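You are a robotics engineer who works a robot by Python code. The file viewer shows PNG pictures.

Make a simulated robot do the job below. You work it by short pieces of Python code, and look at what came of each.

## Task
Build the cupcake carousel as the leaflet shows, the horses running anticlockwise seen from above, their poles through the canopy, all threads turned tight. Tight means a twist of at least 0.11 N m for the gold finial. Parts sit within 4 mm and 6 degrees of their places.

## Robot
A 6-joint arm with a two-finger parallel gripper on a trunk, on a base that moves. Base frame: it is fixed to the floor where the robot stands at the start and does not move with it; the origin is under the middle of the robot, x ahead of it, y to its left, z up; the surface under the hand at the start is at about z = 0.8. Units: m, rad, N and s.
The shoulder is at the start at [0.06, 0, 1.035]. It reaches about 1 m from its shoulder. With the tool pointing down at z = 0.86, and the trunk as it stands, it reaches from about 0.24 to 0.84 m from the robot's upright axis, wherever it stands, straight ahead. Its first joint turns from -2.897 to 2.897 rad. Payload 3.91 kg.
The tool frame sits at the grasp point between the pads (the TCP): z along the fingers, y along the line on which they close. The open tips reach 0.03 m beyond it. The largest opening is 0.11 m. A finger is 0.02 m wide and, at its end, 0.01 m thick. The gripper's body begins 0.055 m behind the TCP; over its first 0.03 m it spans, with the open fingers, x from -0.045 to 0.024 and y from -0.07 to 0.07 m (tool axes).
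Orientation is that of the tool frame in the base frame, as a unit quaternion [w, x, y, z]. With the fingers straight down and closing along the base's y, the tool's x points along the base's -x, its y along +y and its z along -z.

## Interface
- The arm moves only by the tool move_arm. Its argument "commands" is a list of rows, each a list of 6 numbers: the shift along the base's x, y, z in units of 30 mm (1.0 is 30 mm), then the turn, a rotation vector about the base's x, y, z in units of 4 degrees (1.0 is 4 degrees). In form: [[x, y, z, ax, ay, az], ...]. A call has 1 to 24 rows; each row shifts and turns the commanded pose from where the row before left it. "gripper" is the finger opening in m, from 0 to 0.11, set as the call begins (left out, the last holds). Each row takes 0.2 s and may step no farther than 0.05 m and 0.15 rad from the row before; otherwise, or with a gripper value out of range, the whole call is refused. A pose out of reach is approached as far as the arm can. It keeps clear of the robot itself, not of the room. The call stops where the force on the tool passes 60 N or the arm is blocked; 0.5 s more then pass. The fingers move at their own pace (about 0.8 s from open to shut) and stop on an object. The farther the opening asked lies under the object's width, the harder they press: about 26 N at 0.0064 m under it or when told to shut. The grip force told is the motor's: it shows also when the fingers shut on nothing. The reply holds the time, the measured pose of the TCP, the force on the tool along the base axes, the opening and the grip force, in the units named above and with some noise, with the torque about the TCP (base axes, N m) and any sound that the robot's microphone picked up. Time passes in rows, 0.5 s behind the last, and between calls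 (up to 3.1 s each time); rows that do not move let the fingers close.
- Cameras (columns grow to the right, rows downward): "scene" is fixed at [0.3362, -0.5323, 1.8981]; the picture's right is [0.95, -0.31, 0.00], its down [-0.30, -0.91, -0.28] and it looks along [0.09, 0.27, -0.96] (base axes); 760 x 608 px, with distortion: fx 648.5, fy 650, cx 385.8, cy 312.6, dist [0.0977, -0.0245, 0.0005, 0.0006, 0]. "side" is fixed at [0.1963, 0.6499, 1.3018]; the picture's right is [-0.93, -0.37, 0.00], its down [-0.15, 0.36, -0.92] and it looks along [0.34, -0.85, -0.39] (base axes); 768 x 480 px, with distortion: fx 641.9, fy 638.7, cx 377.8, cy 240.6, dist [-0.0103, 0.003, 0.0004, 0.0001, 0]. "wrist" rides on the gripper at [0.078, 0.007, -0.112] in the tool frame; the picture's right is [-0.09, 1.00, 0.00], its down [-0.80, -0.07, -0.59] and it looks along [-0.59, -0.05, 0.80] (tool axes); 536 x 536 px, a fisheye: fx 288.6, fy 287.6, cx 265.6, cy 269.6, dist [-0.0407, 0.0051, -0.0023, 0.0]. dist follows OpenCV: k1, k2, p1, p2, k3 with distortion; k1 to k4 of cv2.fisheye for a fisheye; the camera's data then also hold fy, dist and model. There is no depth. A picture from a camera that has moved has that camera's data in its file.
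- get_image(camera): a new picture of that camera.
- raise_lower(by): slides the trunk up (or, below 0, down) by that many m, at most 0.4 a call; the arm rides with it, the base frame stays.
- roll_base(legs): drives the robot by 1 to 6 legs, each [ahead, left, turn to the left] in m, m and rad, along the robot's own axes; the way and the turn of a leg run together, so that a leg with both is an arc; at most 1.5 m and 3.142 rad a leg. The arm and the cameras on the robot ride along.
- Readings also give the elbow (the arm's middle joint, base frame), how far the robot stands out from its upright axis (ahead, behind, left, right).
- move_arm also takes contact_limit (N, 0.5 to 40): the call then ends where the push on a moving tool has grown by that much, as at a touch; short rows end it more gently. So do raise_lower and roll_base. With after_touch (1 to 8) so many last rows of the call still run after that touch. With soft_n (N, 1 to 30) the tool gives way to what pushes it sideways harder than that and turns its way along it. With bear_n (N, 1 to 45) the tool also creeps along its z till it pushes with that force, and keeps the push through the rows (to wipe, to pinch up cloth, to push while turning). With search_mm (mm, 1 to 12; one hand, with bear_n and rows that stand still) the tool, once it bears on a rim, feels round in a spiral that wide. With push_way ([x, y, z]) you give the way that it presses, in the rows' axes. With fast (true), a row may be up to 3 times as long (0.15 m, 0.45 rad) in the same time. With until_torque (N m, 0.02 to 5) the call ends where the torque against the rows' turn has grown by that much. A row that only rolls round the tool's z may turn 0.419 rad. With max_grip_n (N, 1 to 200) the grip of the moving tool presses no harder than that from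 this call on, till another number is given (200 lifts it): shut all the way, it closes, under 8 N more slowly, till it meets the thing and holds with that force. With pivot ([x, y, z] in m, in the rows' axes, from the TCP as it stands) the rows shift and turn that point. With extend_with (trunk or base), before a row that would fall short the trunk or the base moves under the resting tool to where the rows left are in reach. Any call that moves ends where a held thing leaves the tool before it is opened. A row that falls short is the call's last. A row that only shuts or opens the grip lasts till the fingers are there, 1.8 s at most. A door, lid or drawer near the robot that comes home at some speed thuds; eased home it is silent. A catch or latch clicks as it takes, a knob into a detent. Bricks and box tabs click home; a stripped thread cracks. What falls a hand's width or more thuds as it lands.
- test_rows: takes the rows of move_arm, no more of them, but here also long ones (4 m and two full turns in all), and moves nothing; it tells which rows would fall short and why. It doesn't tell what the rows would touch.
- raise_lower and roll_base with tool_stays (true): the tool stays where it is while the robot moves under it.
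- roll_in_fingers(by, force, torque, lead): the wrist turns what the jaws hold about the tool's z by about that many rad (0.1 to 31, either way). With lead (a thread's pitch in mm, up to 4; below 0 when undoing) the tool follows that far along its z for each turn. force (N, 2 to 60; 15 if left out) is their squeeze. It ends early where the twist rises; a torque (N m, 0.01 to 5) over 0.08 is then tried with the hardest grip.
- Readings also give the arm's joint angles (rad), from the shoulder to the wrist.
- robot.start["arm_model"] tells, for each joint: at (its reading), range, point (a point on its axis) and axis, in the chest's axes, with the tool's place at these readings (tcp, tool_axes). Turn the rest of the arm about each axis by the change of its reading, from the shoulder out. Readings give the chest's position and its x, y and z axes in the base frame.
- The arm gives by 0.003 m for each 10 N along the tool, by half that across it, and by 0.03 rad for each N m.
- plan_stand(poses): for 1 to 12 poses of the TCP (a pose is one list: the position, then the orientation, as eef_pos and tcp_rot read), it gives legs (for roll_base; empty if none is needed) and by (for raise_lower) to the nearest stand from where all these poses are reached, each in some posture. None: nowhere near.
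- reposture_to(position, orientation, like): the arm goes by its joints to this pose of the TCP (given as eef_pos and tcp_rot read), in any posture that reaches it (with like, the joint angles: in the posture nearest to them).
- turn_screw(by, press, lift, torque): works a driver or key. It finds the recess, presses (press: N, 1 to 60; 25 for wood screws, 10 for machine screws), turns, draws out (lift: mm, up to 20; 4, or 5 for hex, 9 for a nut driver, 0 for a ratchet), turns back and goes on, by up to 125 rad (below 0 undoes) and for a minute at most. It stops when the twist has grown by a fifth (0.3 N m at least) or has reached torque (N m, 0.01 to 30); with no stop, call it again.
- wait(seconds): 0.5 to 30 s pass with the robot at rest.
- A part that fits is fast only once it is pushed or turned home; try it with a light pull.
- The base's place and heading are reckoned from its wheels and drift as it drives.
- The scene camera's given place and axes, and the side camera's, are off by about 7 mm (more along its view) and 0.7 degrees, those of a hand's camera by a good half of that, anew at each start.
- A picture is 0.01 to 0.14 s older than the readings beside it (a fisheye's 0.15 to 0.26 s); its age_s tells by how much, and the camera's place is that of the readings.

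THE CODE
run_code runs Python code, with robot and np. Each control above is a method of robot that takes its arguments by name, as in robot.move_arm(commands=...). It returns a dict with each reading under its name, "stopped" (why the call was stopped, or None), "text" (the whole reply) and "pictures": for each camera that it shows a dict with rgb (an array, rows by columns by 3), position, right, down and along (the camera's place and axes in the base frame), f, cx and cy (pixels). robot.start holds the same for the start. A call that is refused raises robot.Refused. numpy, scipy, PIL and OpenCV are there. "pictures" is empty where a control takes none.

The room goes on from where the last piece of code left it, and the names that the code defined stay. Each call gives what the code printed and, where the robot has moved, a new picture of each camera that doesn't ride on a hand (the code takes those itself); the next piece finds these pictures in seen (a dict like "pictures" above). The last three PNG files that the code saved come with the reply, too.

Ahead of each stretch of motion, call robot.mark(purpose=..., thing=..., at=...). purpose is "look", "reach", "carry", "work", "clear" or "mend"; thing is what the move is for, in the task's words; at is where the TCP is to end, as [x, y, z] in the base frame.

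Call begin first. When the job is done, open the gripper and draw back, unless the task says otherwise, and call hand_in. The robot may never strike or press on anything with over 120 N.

Request:
begin()

```text
The code runs in /workdir/runs/start0.
time_s: 0.0
eef_pos: [0.4337, -0.0659, 1.0673]
tcp_rot: [-0.001, 0.0, 1.0, 0.0]
contact_force: [0.1, -0.1, 0.8]
torque: [-0.05, 0.0, -0.02]
opening: 0.11
grasp_force: 0.1
joint angles: [0.0, 0.262, 0.0, 1.719, 0.0, 1.159, 0.0]
elbow: [0.1248, -0.0011, 1.4638]
trunk travel left (down, up): [-0.45, 0.09]
robot x, y, heading: [0.0011, -0.0022, 0.002]
stands out: [0.479, 0.28, 0.28, 0.28]
chest position: [0.0012, -0.0005, 1.034]
chest axes: [[1.0, 0.0, -0.0005], [0.0, 1.0, 0.0001], [0.0005, -0.0001, 1.0]]
at 0 s; pictures: scene, side
```

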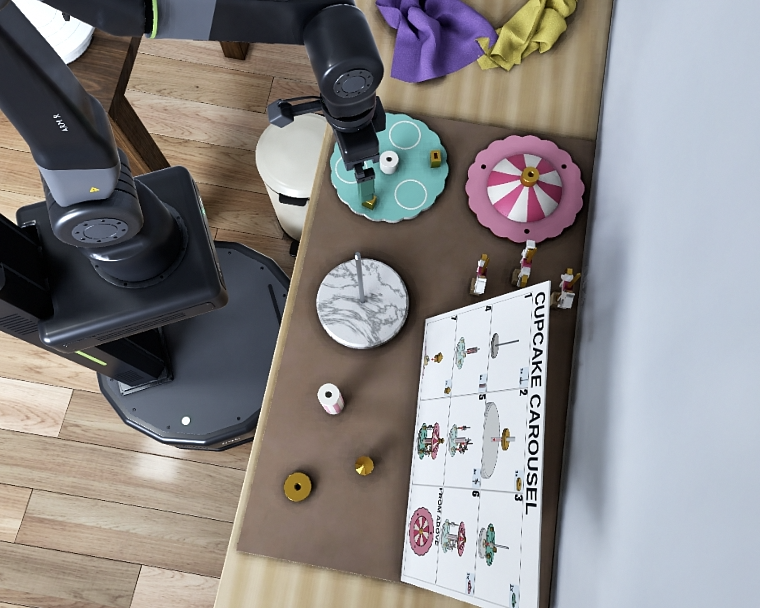

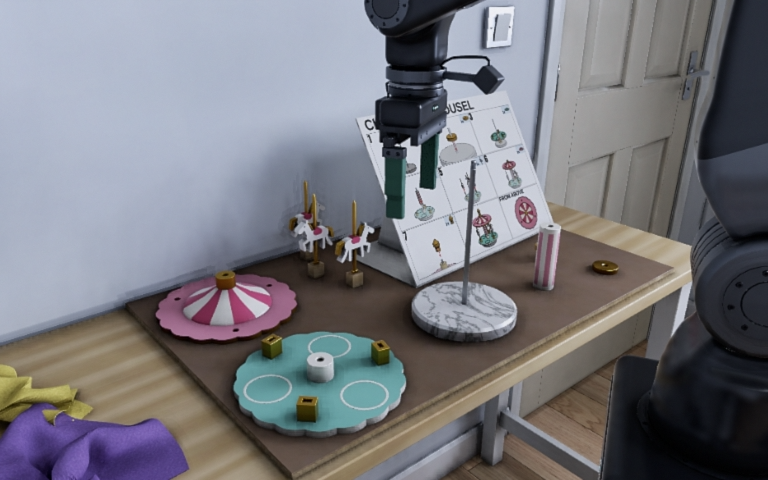

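```python
import numpy as np, cv2
from PIL import Image
print(robot.start.keys())
print(robot.start['arm_model'])
for k,v in robot.start['pictures'].items():
    print(k,{a:b for a,b in v.items() if a!='rgb'})
w=robot.get_image(camera='wrist')
print(w.keys()); 
print({a:b for a,b in w['pictures']['wrist'].items() if a!='rgb'})
Image.fromarray(w['pictures']['wrist']['rgb']).resize((1072,1072),Image.LANCZOS).save('w.png')
sc=robot.start['pictures']['scene']['rgb']
Image.fromarray(sc[270:608,390:570]).rotate(90,expand=True).resize((338*4,180*4),Image.LANCZOS).save('a.png')
sd=robot.start['pictures']['side']['rgb']
Image.fromarray(sd[80:300,340:580]).resize((240*5,220*5),Image.LANCZOS).save('b.png')
```

```text
dict_keys(['stopped', 'text', 'time_s', 'eef_pos', 'tcp_rot', 'contact_force', 'torque', 'opening', 'grasp_force', 'joint angles', 'elbow', 'trunk travel left (down, up)', 'robot x, y, heading', 'stands out', 'chest position', 'chest axes', 'pictures', 'arm_model'])
{'at': [0.00017, 0.26232, 0.0, 1.7195, 0.0, 1.1596, -0.00017], 'range': [[-2.86234, 2.86234], [-1.46608, 2.05949], [0.0, 0.0], [0.03491, 2.6529], [-2.86234, 2.86234], [-2.00713, 2.00713], [-3.00197, 3.00197]], 'point': [[0.0596, 0.0001, -0.1799], [0.0595, 0.0001, 0.0001], [0.0929, 0.0001, 0.1248], [0.1225, 0.0001, 0.4284], [0.2081, 0.0001, 0.3366], [0.4326, -0.0651, 0.2389], [0.4326, -0.0651, 0.1689]], 'axis': [[0.0005, -0.0001, -1.0], [0.0002, 1.0, -0.0001], [0.0, 0.0, 0.0], [0.0002, 1.0, -0.0001], [0.9169, -0.0002, -0.3991], [0.0002, 1.0, -0.0002], [0.0006, -0.0002, -1.0]], 'slides': [False, False, False, False, False, False, False], 'tcp': [0.4327, -0.0651, 0.0339], 'tool_axes': [[-1.0, 0.0001, -0.0006], [0.0001, 1.0, -0.0002], [0.0006, -0.0002, -1.0]]}
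scene {'position': array([ 0.3362, -0.5323,  1.8981]), 'right': array([ 0.9497, -0.3131,  0.    ]), 'down': array([-0.3005, -0.9114, -0.2813]), 'along': array([ 0.0881,  0.2672, -0.9596]), 'f': 648.5, 'cx': 385.8, 'cy': 312.6, 'fy': 650.0, 'dist': array([ 0.0977, -0.0245,  0.0005,  0.0006,  0.    ]), 'model': 'radial', 'age_s': 0.042}
wrist {'position': array([ 0.3537, -0.0565,  1.1791]), 'right': array([8.820e-02, 9.961e-01, 1.000e-04]), 'down': array([ 0.8013, -0.0711,  0.594 ]), 'along': array([ 0.5917, -0.0523, -0.8045]), 'f': 288.6, 'cx': 265.6, 'cy': 269.6, 'fy': 287.6, 'dist': array([-0.0407,  0.0051, -0.0023,  0.    ]), 'model': 'fisheye', 'age_s': 0.205}
side {'position': array([0.1963, 0.6499, 1.3018]), 'right': array([-0.9277, -0.3732,  0.    ]), 'down': array([-0.1456,  0.3618, -0.9208]), 'along': array([ 0.3437, -0.8543, -0.39  ]), 'f': 641.9, 'cx': 377.8, 'cy': 240.6, 'fy': 638.7, 'dist': array([-0.0103,  0.003 ,  0.0004,  0.0001,  0.    ]), 'model': 'radial', 'age_s': 0.046}
dict_keys(['stopped', 'text', 'taken', 'pictures'])
{'position': array([ 0.3537, -0.0565,  1.1791]), 'right': array([8.820e-02, 9.961e-01, 1.000e-04]), 'down': array([ 0.8013, -0.0711,  0.594 ]), 'along': array([ 0.5917, -0.0523, -0.8045]), 'f': 288.6, 'cx': 265.6, 'cy': 269.6, 'fy': 287.6, 'dist': array([-0.0407,  0.0051, -0.0023,  0.    ]), 'model': 'fisheye', 'age_s': 0.205}
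at 0 s; pictures: w.png, a.png, b.png
```

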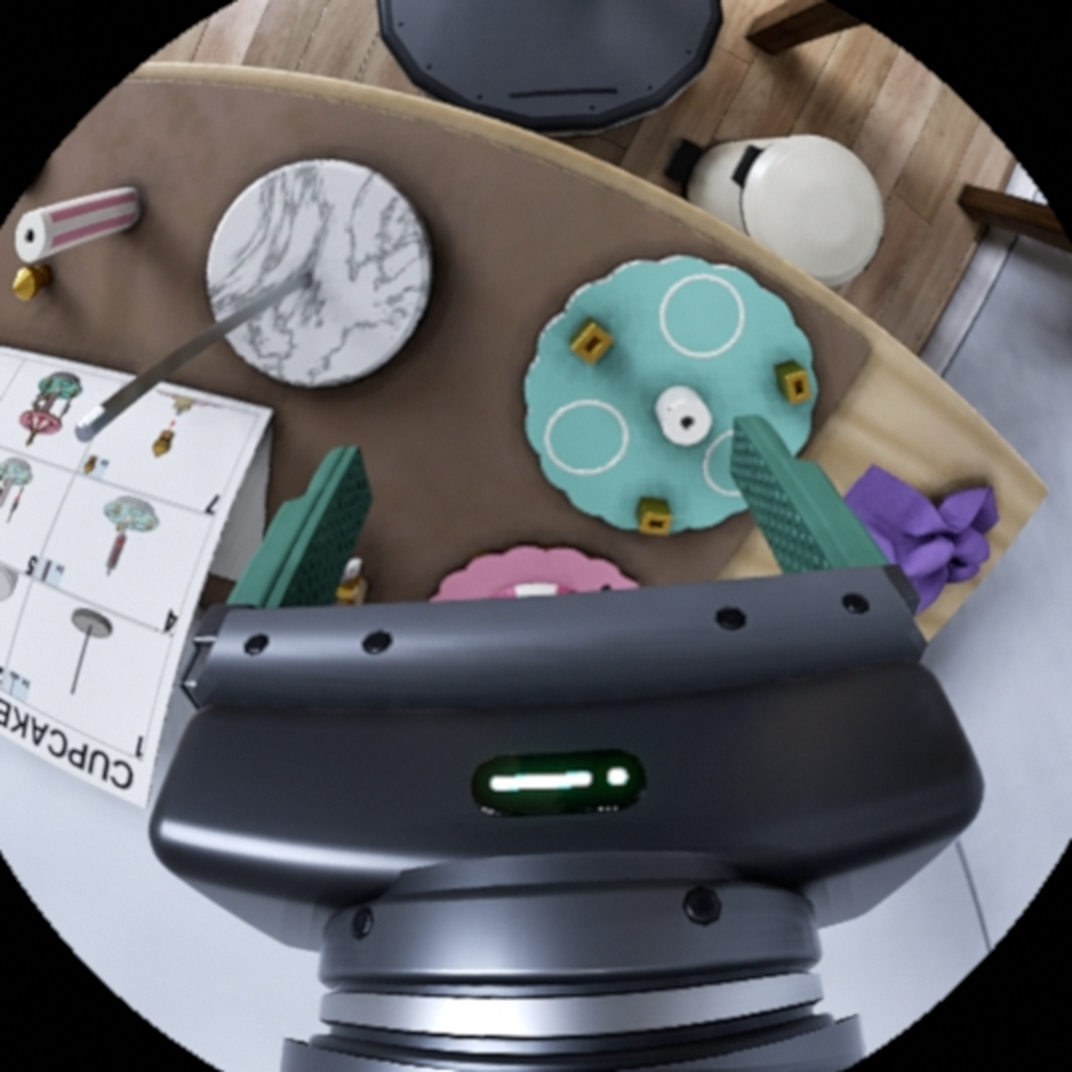

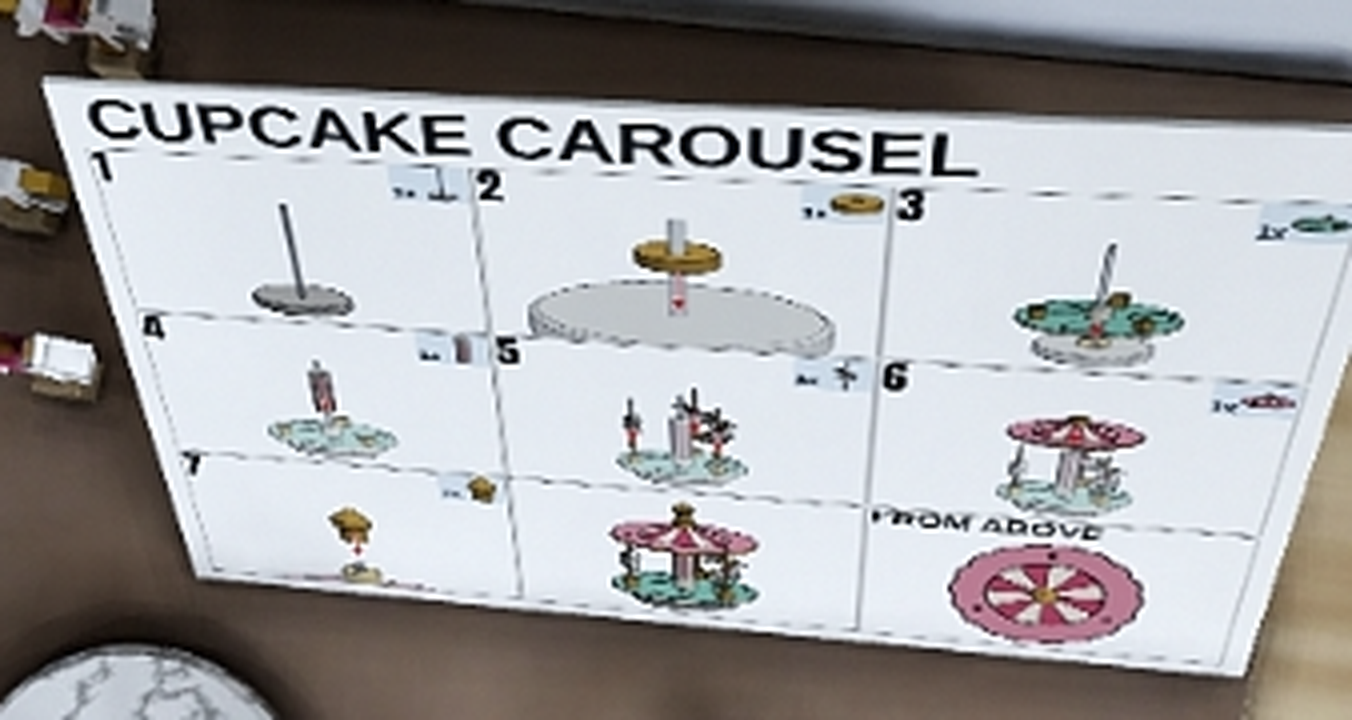

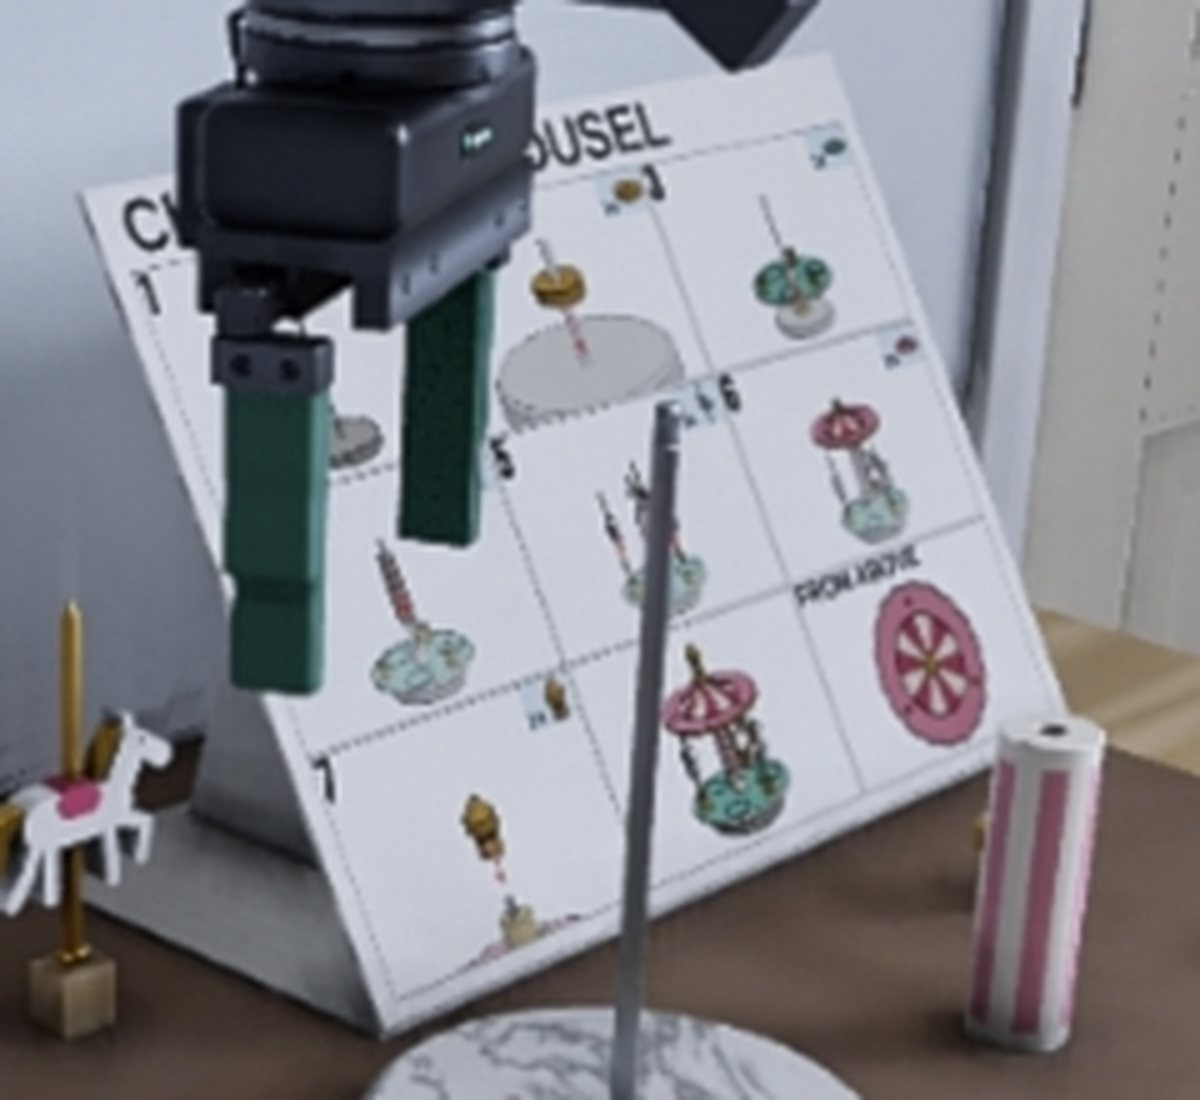

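```python
from scipy.spatial.transform import Rotation as Rot
from scipy.optimize import least_squares
import time
def grab(cam,n=1):
    ps=[robot.get_image(camera=cam)['pictures'][cam] for _ in range(n)]
    p=dict(ps[-1]); p['rgb']=np.mean([q['rgb'].astype(np.float32) for q in ps],0)
    return p
def camR(c): 
    M=np.array([c['right'],c['down'],c['along']],float)
    u,s,vt=np.linalg.svd(M); return u@vt
def proj(c,P):
    P=np.atleast_2d(np.array(P,float)); X=(P-c['position'])@camR(c).T
    d=c['dist']
    if c['model']=='fisheye':
        r=np.hypot(X[:,0],X[:,1]); th=np.arctan2(r,X[:,2])
        td=th*(1+d[0]*th**2+d[1]*th**4+d[2]*th**6+d[3]*th**8)
        x=X[:,0]/r*td; y=X[:,1]/r*td
    else:
        a=X[:,0]/X[:,2]; b=X[:,1]/X[:,2]; r2=a*a+b*b
        k=1+d[0]*r2+d[1]*r2**2+d[4]*r2**3
        x=a*k+2*d[2]*a*b+d[3]*(r2+2*a*a); y=b*k+d[2]*(r2+2*b*b)+2*d[3]*a*b
    return np.stack([c['f']*x+c['cx'],c['fy']*y+c['cy']],1)
def ray(c,uv):
    uv=np.atleast_2d(np.array(uv,float))
    K=np.array([[c['f'],0,c['cx']],[0,c['fy'],c['cy']],[0,0,1]])
    if c['model']=='fisheye':
        x=(uv[:,0]-c['cx'])/c['f']; y=(uv[:,1]-c['cy'])/c['fy']; td=np.hypot(x,y); th=td.copy(); d=c['dist']
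        for _ in range(30): th=td/(1+d[0]*th**2+d[1]*th**4+d[2]*th**6+d[3]*th**8)
        v=np.stack([np.sin(th)*x/td,np.sin(th)*y/td,np.cos(th)],1)
    else:
        q=cv2.undistortPoints(uv.reshape(-1,1,2),K,np.array(c['dist'],float)).reshape(-1,2)
        v=np.c_[q,np.ones(len(q))]; v/=np.linalg.norm(v,axis=1)[:,None]
    return v@camR(c)
def onz(c,uv,z):
    v=ray(c,uv); t=(z-c['position'][2])/v[:,2]; return np.squeeze(c['position']+v*t[:,None])
def tri(obs):
    A=np.zeros((3,3));b=np.zeros(3)
    for c,uv in obs:
        v=ray(c,uv)[0]; M=np.eye(3)-np.outer(v,v); A+=M; b+=M@c['position']
    P=np.linalg.solve(A,b)
    return P,[np.round(proj(c,P)[0]-np.array(uv),1) for c,uv in obs]
from PIL import ImageDraw
def crop(c,x0,y0,x1,y1,s,name=None,marks=None,gamma=1.0,grid=10):
    im=np.clip(c['rgb'],0,255).astype(np.float32)
    M=np.array([[s,0,-(x0-0.5)*s-0.5],[0,s,-(y0-0.5)*s-0.5]],float)
    o=cv2.warpAffine(im,M,(int((x1-x0)*s),int((y1-y0)*s)),flags=cv2.INTER_CUBIC)
    o=(np.clip(o/255,0,1)**gamma*255).astype(np.uint8)
    I=Image.fromarray(o); D=ImageDraw.Draw(I)
    if grid:
        for x in range(int(np.ceil(x0/grid))*grid,int(x1),grid):
            X=(x-x0+0.5)*s-0.5; D.line([X,0,X,8],fill=(255,255,0)); D.text((X+2,8),str(x),fill=(255,255,0))
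        for y in range(int(np.ceil(y0/grid))*grid,int(y1),grid):
            Y=(y-y0+0.5)*s-0.5; D.line([0,Y,8,Y],fill=(255,255,0)); D.text((10,Y-4),str(y),fill=(255,255,0))
    if marks is not None:
        for u,v in marks:
            X=(u-x0+0.5)*s-0.5;Y=(v-y0+0.5)*s-0.5; D.ellipse([X-1.3,Y-1.3,X+1.3,Y+1.3],fill=(255,0,0))
    if name: I.save(name)
    return I
S0=grab('scene',8); D0=grab('side',8); W0=grab('wrist',8)
crop(D0,270,170,400,300,9,'a.png',gamma=0.8)
crop(S0,455,220,595,320,9,'b.png',gamma=0.8)
crop(D0,145,255,420,445,5,'c.png',gamma=0.8)
```

```text
at 0 s; pictures: a.png, b.png, c.png
```

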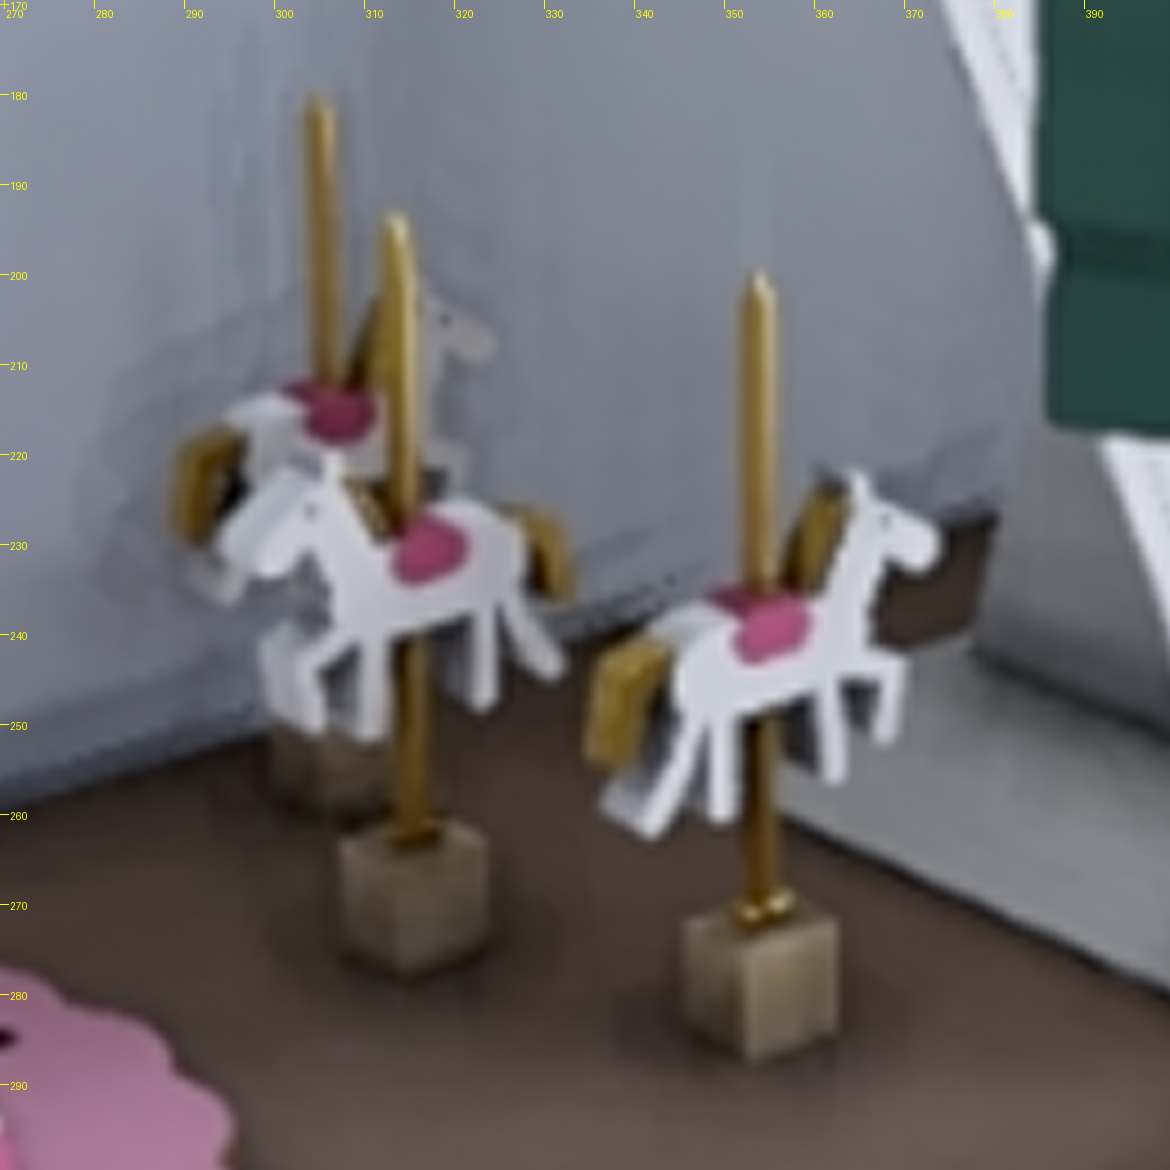

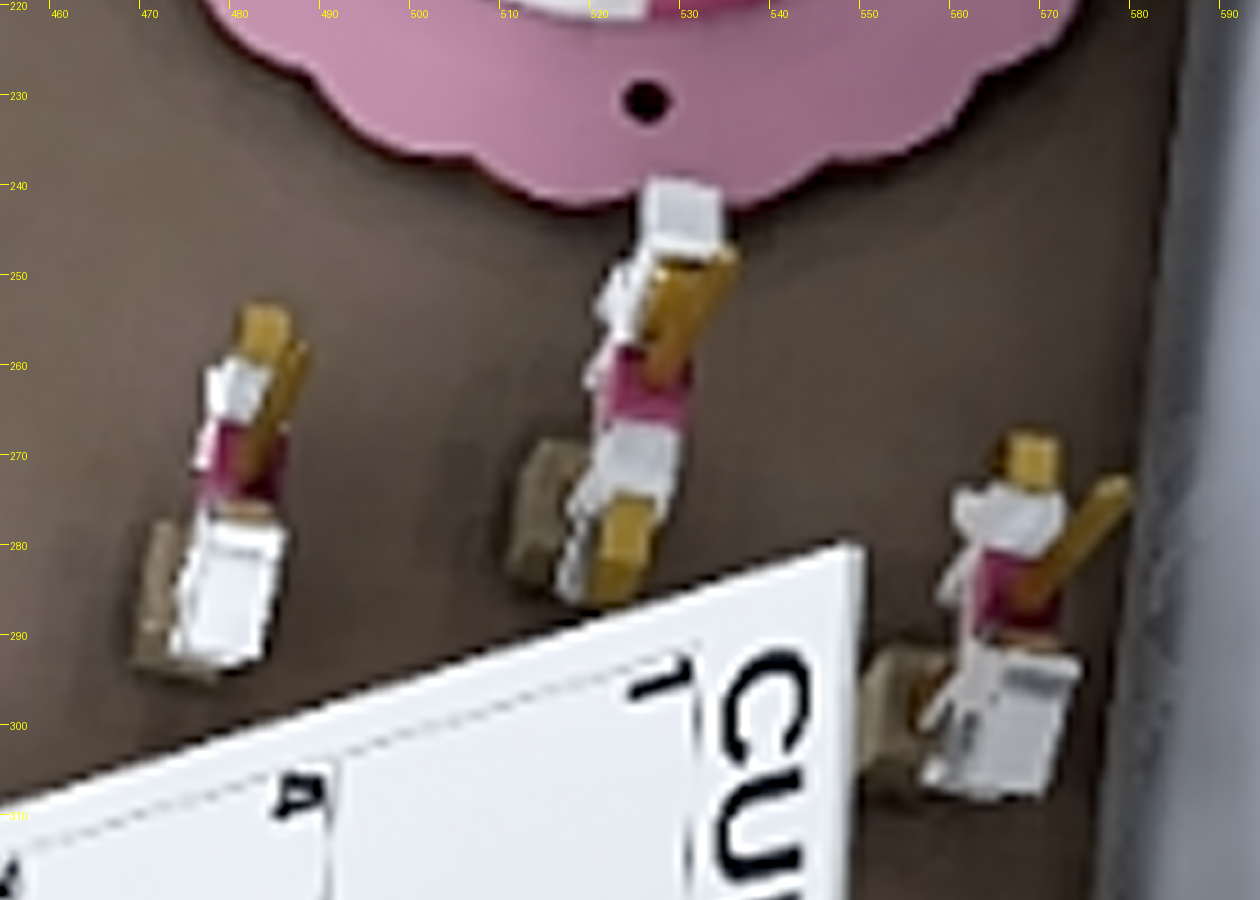

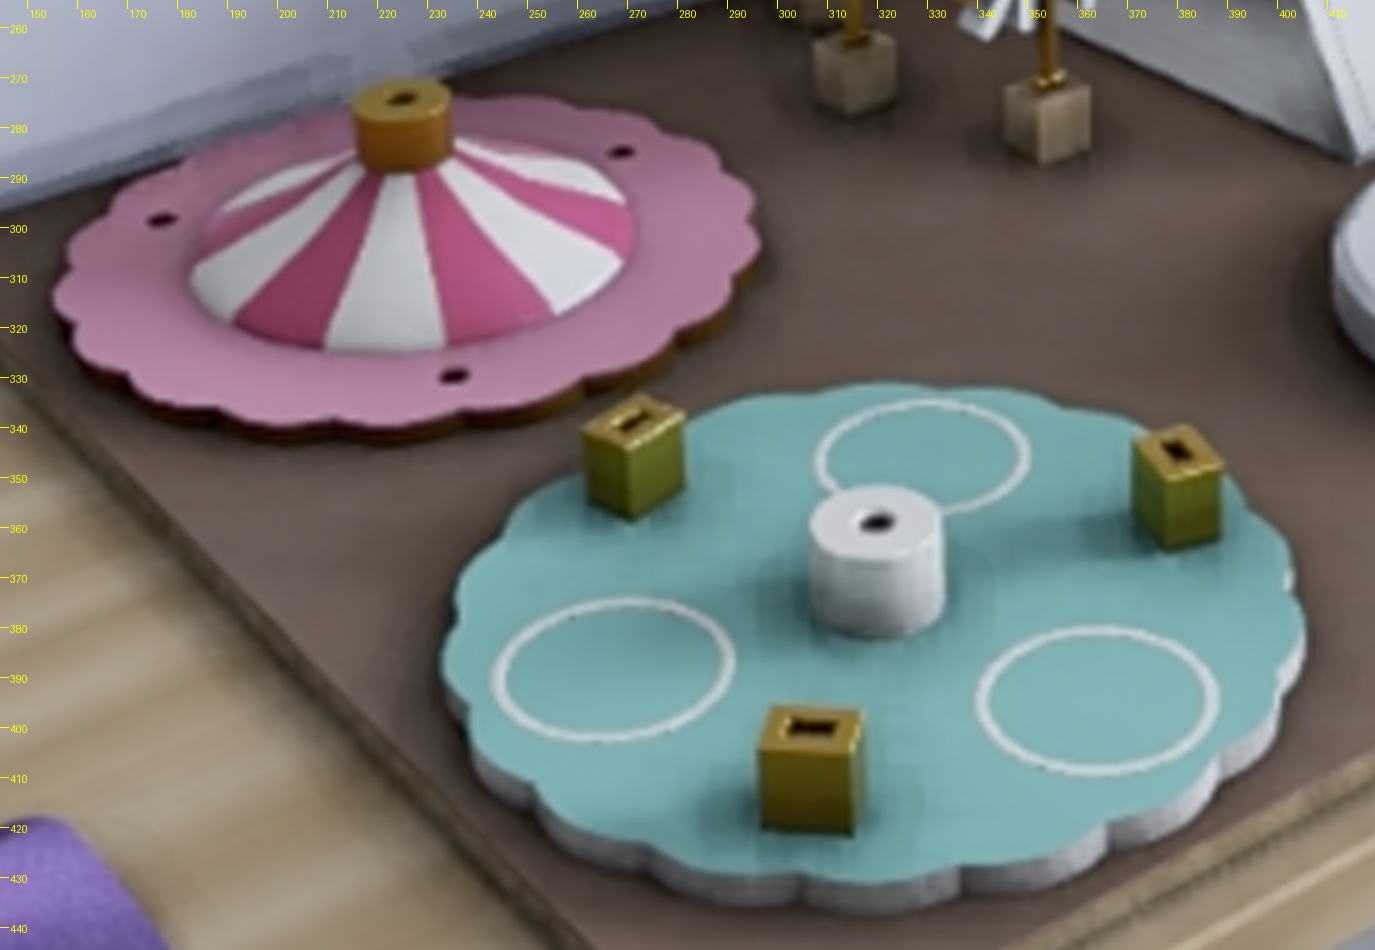

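```python
crop(D0,400,150,640,350,5.5,'a.png',gamma=0.8)
crop(S0,275,240,420,515,5,'b.png',gamma=0.8)
crop(S0,320,100,600,250,5,'c.png',gamma=0.8)
```

```text
at 0 s; pictures: a.png, b.png, c.png
```

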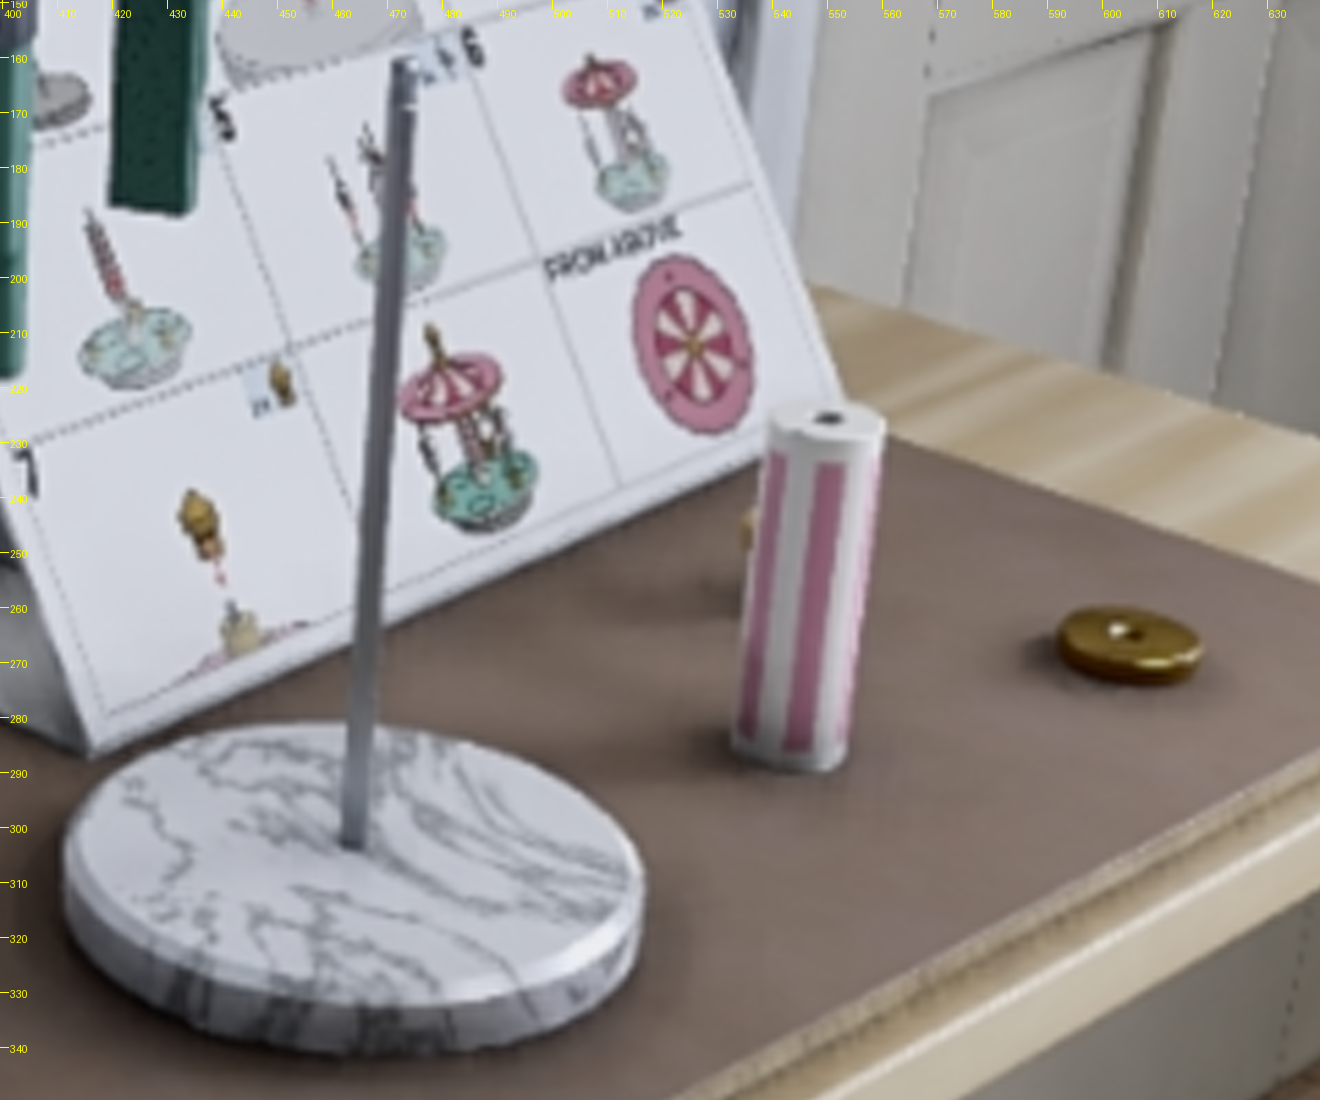

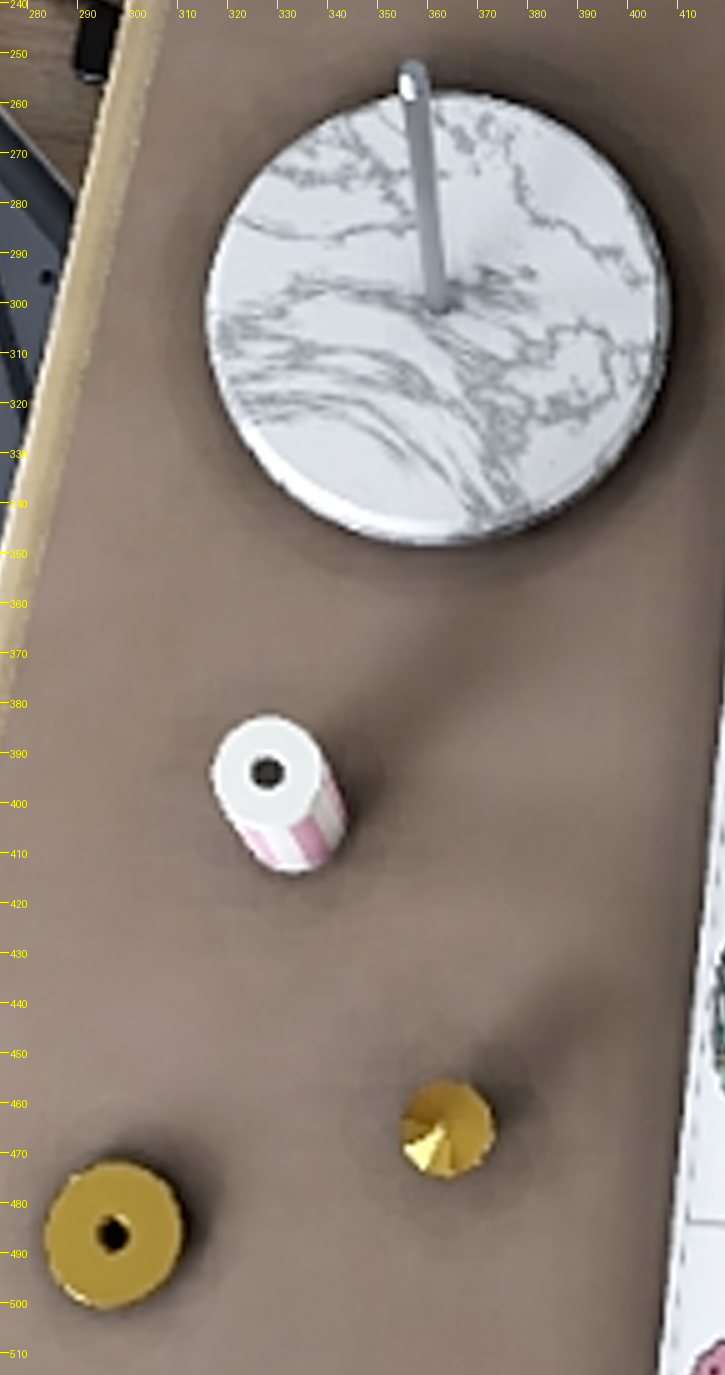

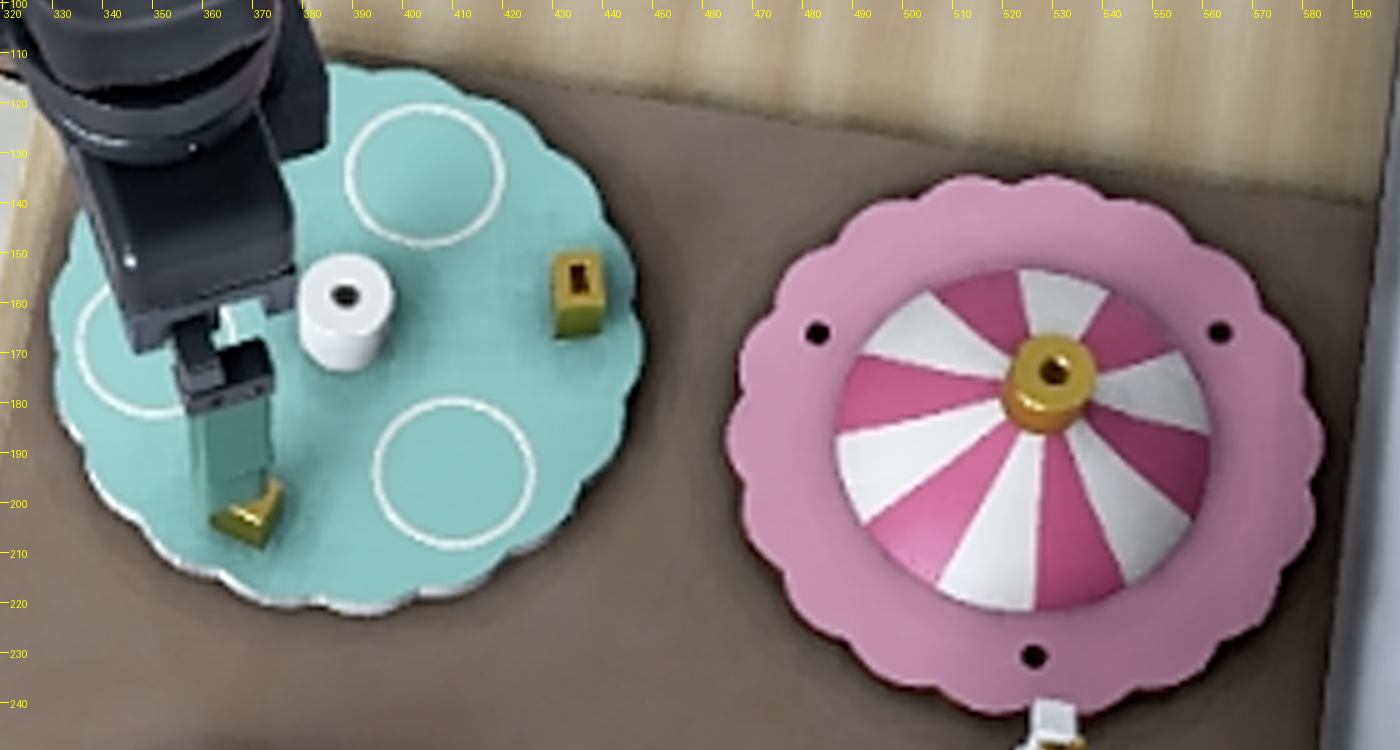

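```python
crop(W0,0,60,230,240,6,'a.png',gamma=0.8)
crop(W0,250,115,420,310,6,'b.png',gamma=0.8)
S1=grab('scene',24)
src=np.float32([[549,280],[537,625],[401,581],[426,318]])
dst=np.float32([[0,0],[1500,0],[1500,1060],[0,1060]])
H=cv2.getPerspectiveTransform(src,dst)
o=cv2.warpPerspective(S1['rgb'],H,(1500,1060),flags=cv2.INTER_LANCZOS4)
Image.fromarray(np.clip(o,0,255).astype(np.uint8)).save('c.png')
```

```text
at 0 s; pictures: a.png, b.png, c.png
```

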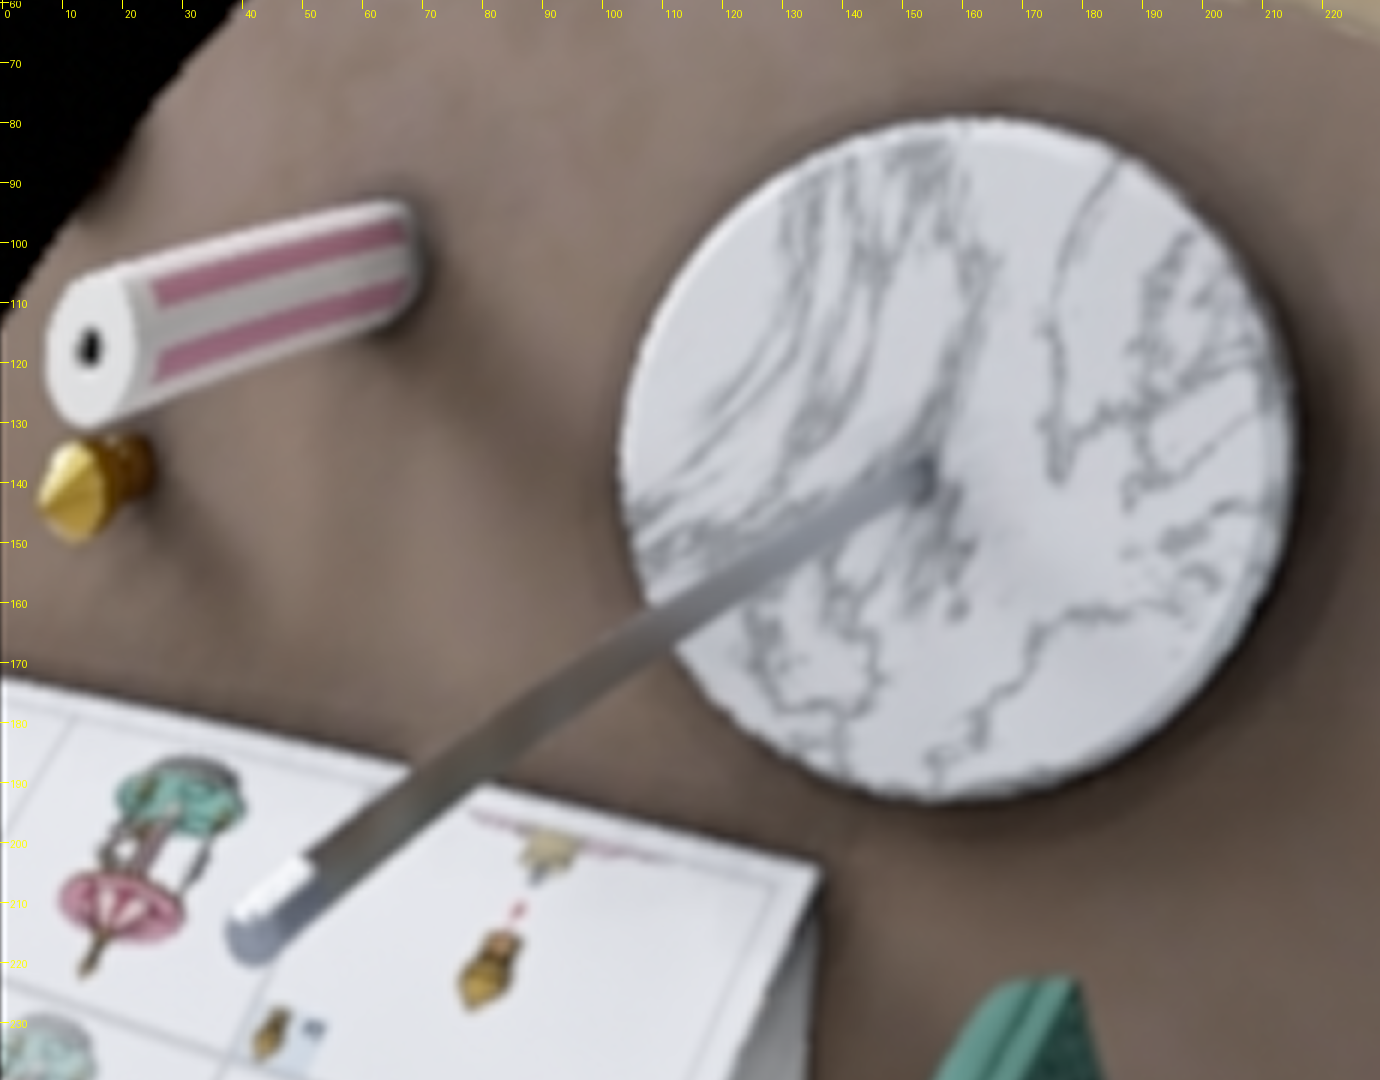

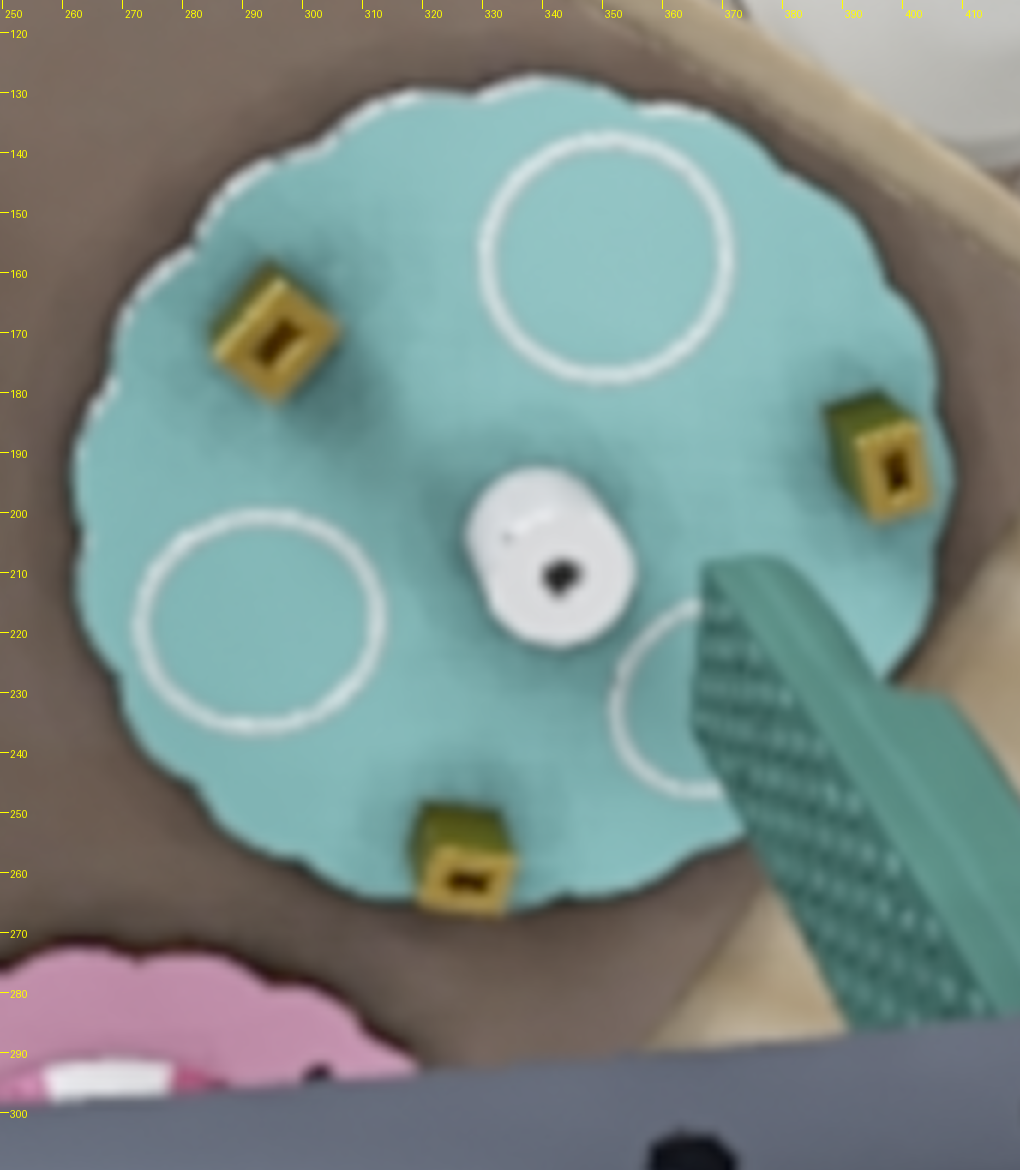

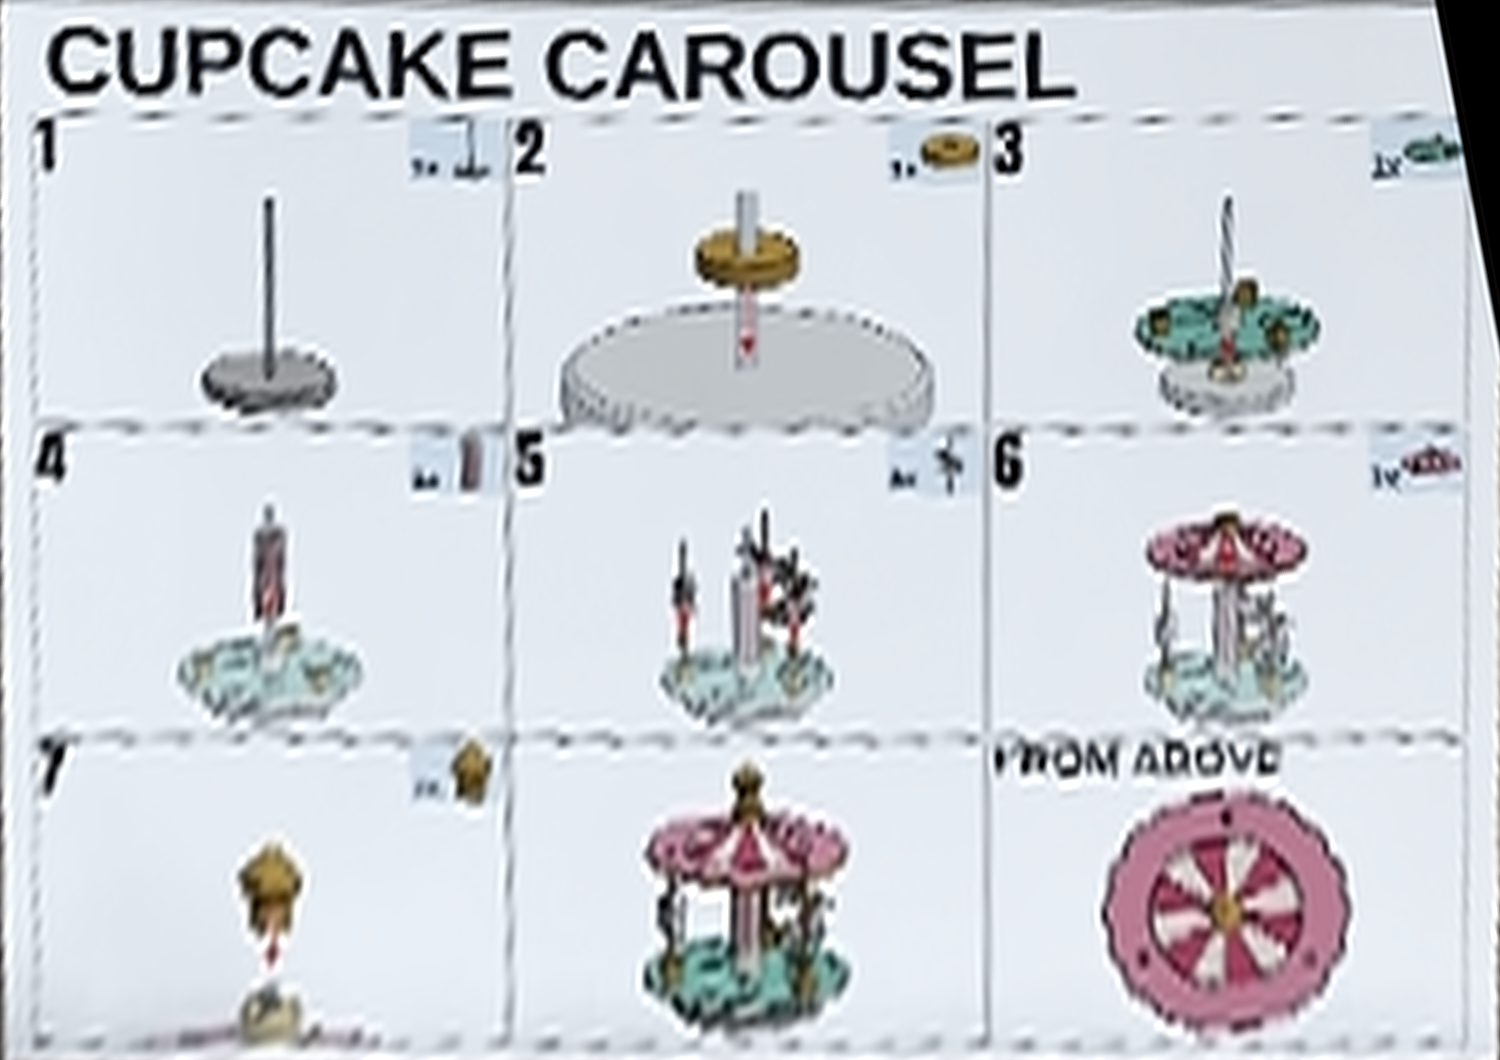

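```python
F={
'rodtop':dict(S=(357.0,254.0),D=(473.0,160.5),W=(41.8,215.8)),
'rodbase':dict(S=(362.3,300.0),D=(463.7,303.0),W=(152.0,139.3)),
'col':dict(S=(328.0,394.0),D=(550.1,225.5),W=(14.5,117.4)),
'washer':dict(S=(297.2,486.5),D=(604.3,264.5)),
'hub':dict(S=(388.6,158.6),D=(319.9,358.9),W=(343.2,210.6)),
'sA':dict(S=(435.0,155.0),D=(271.2,339.2),W=(327.3,261.2)),
'sB':dict(D=(380.0,344.6),W=(296.1,171.3)),
'sC':dict(D=(306.8,399.8),W=(399.2,193.1)),
'c1':dict(S=(483.0,166.0),D=(235.3,329.6)),
'c2':dict(S=(563.4,166.0),D=(176.9,298.4)),
'c3':dict(S=(526.3,230.6),D=(268.8,284.8)),
'chub':dict(S=(530.2,173.6),D=(224.8,274.0)),
'R1':dict(S=(404.4,134.4),D=(267.4,388.0)),
'R2':dict(S=(410.1,194.0),D=(329,345.8),W=(292.7,218.4)),
'R3':dict(D=(364.0,394.2),W=(350.5,157.3)),
'H1':dict(S=(487.5,258.0),D=(353.9,199.8)),
'H2':dict(S=(535.5,247.5),D=(313.6,193.3)),
'H3':dict(S=(579,273.5),D=(305,180.3)),
'fin':dict(S=(362.3,466.8),W=(7.0,142.5)),
'lf':dict(S=(426,318),D=(416.3,287),W=(136,204)),
}
C={'S':S0,'D':D0,'W':W0}
for k,o in F.items():
    P,e=tri([(C[c],uv) for c,uv in o.items()]); print(k,P.round(4),e)
def adj(c,p):
    d=dict(c); R=Rot.from_rotvec(p[3:6]).as_matrix()
    d['position']=c['position']+p[:3]
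    for a in ('right','down','along'): d[a]=R@c[a]
    return d
crop(D0,375,90,460,230,8,'a.png',gamma=0.7,marks=proj(D0,[[0.4337+a,-0.0659+b,1.0373] for a in(-.01,.01) for b in (-.055,.055,-.065,.065)]))
crop(W0,100,190,470,320,4,'b.png',gamma=0.7,marks=proj(W0,[[0.4337+a,-0.0659+b,1.0373] for a in(-.01,.01) for b in (-.055,.055,-.065,.065)]))
```

```text
rodtop [ 0.3978 -0.2032  1.0532] [array([-3.2,  0.5]), array([-0.9,  2.3]), array([-2.5,  7.7])]
rodbase [ 0.3981 -0.2021  0.8316] [array([-2.4,  1.3]), array([-0.3, -0.3]), array([1.1, 2.9])]
col [ 0.2992 -0.3525  0.9167] [array([-2.4,  0.1]), array([-0.8,  1. ]), array([-1.1,  2.5])]
washer [ 0.2093 -0.4614  0.8167] [array([-0.6,  0.3]), array([-0.6, -0. ])]
hub [0.5231 0.0336 0.8414] [array([-2.6,  2.2]), array([0.6, 1.4]), array([1.2, 5.5])]
sA [0.606  0.0144 0.8395] [array([-2.4,  2.4]), array([0.5, 2. ]), array([1.1, 5.3])]
sB [ 0.4618 -0.0279  0.8416] [array([2.8, 1.1]), array([0.8, 3.1])]
sC [0.4962 0.1132 0.8402] [array([3.6, 2. ]), array([0.7, 3.4])]
c1 [ 0.6916 -0.022   0.819 ] [array([-0.7,  0.7]), array([-1.1, -0.5])]
c2 [ 0.831  -0.0689  0.8191] [array([-0.4,  0.4]), array([-0.5, -0.3])]
c3 [ 0.7208 -0.166   0.8186] [array([-0.5,  0.4]), array([-0.6, -0.3])]
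chub [ 0.7475 -0.0861  0.8701] [array([-0.6,  0.6]), array([-0.9, -0.4])]
R1 [0.5744 0.0849 0.8201] [array([-0.9,  0.8]), array([-1.7, -0.6])]
R2 [ 0.5428 -0.0332  0.8169] [array([-2.4,  1.9]), array([0.9, 1.4]), array([1.1, 5.2])]
R3 [0.4526 0.0476 0.816 ] [array([3.3, 1.3]), array([0.7, 3.1])]
H1 [ 0.5965 -0.2382  0.9616] [array([-0.8,  0.6]), array([-0.9, -0.3])]
H2 [ 0.6724 -0.2452  0.9609] [array([-0.8,  0.7]), array([-0.9, -0.4])]
H3 [ 0.7195 -0.3048  0.9602] [array([-0.6,  0.5]), array([-0.6, -0.3])]
fin [ 0.316  -0.4667  0.8423] [array([-1.6,  0.4]), array([0.3, 1.5])]
lf [ 0.4936 -0.2618  0.8108] [array([-3. ,  1.5]), array([0.1, 0.7]), array([0.7, 4.1])]
at 0 s; pictures: a.png, b.png
```

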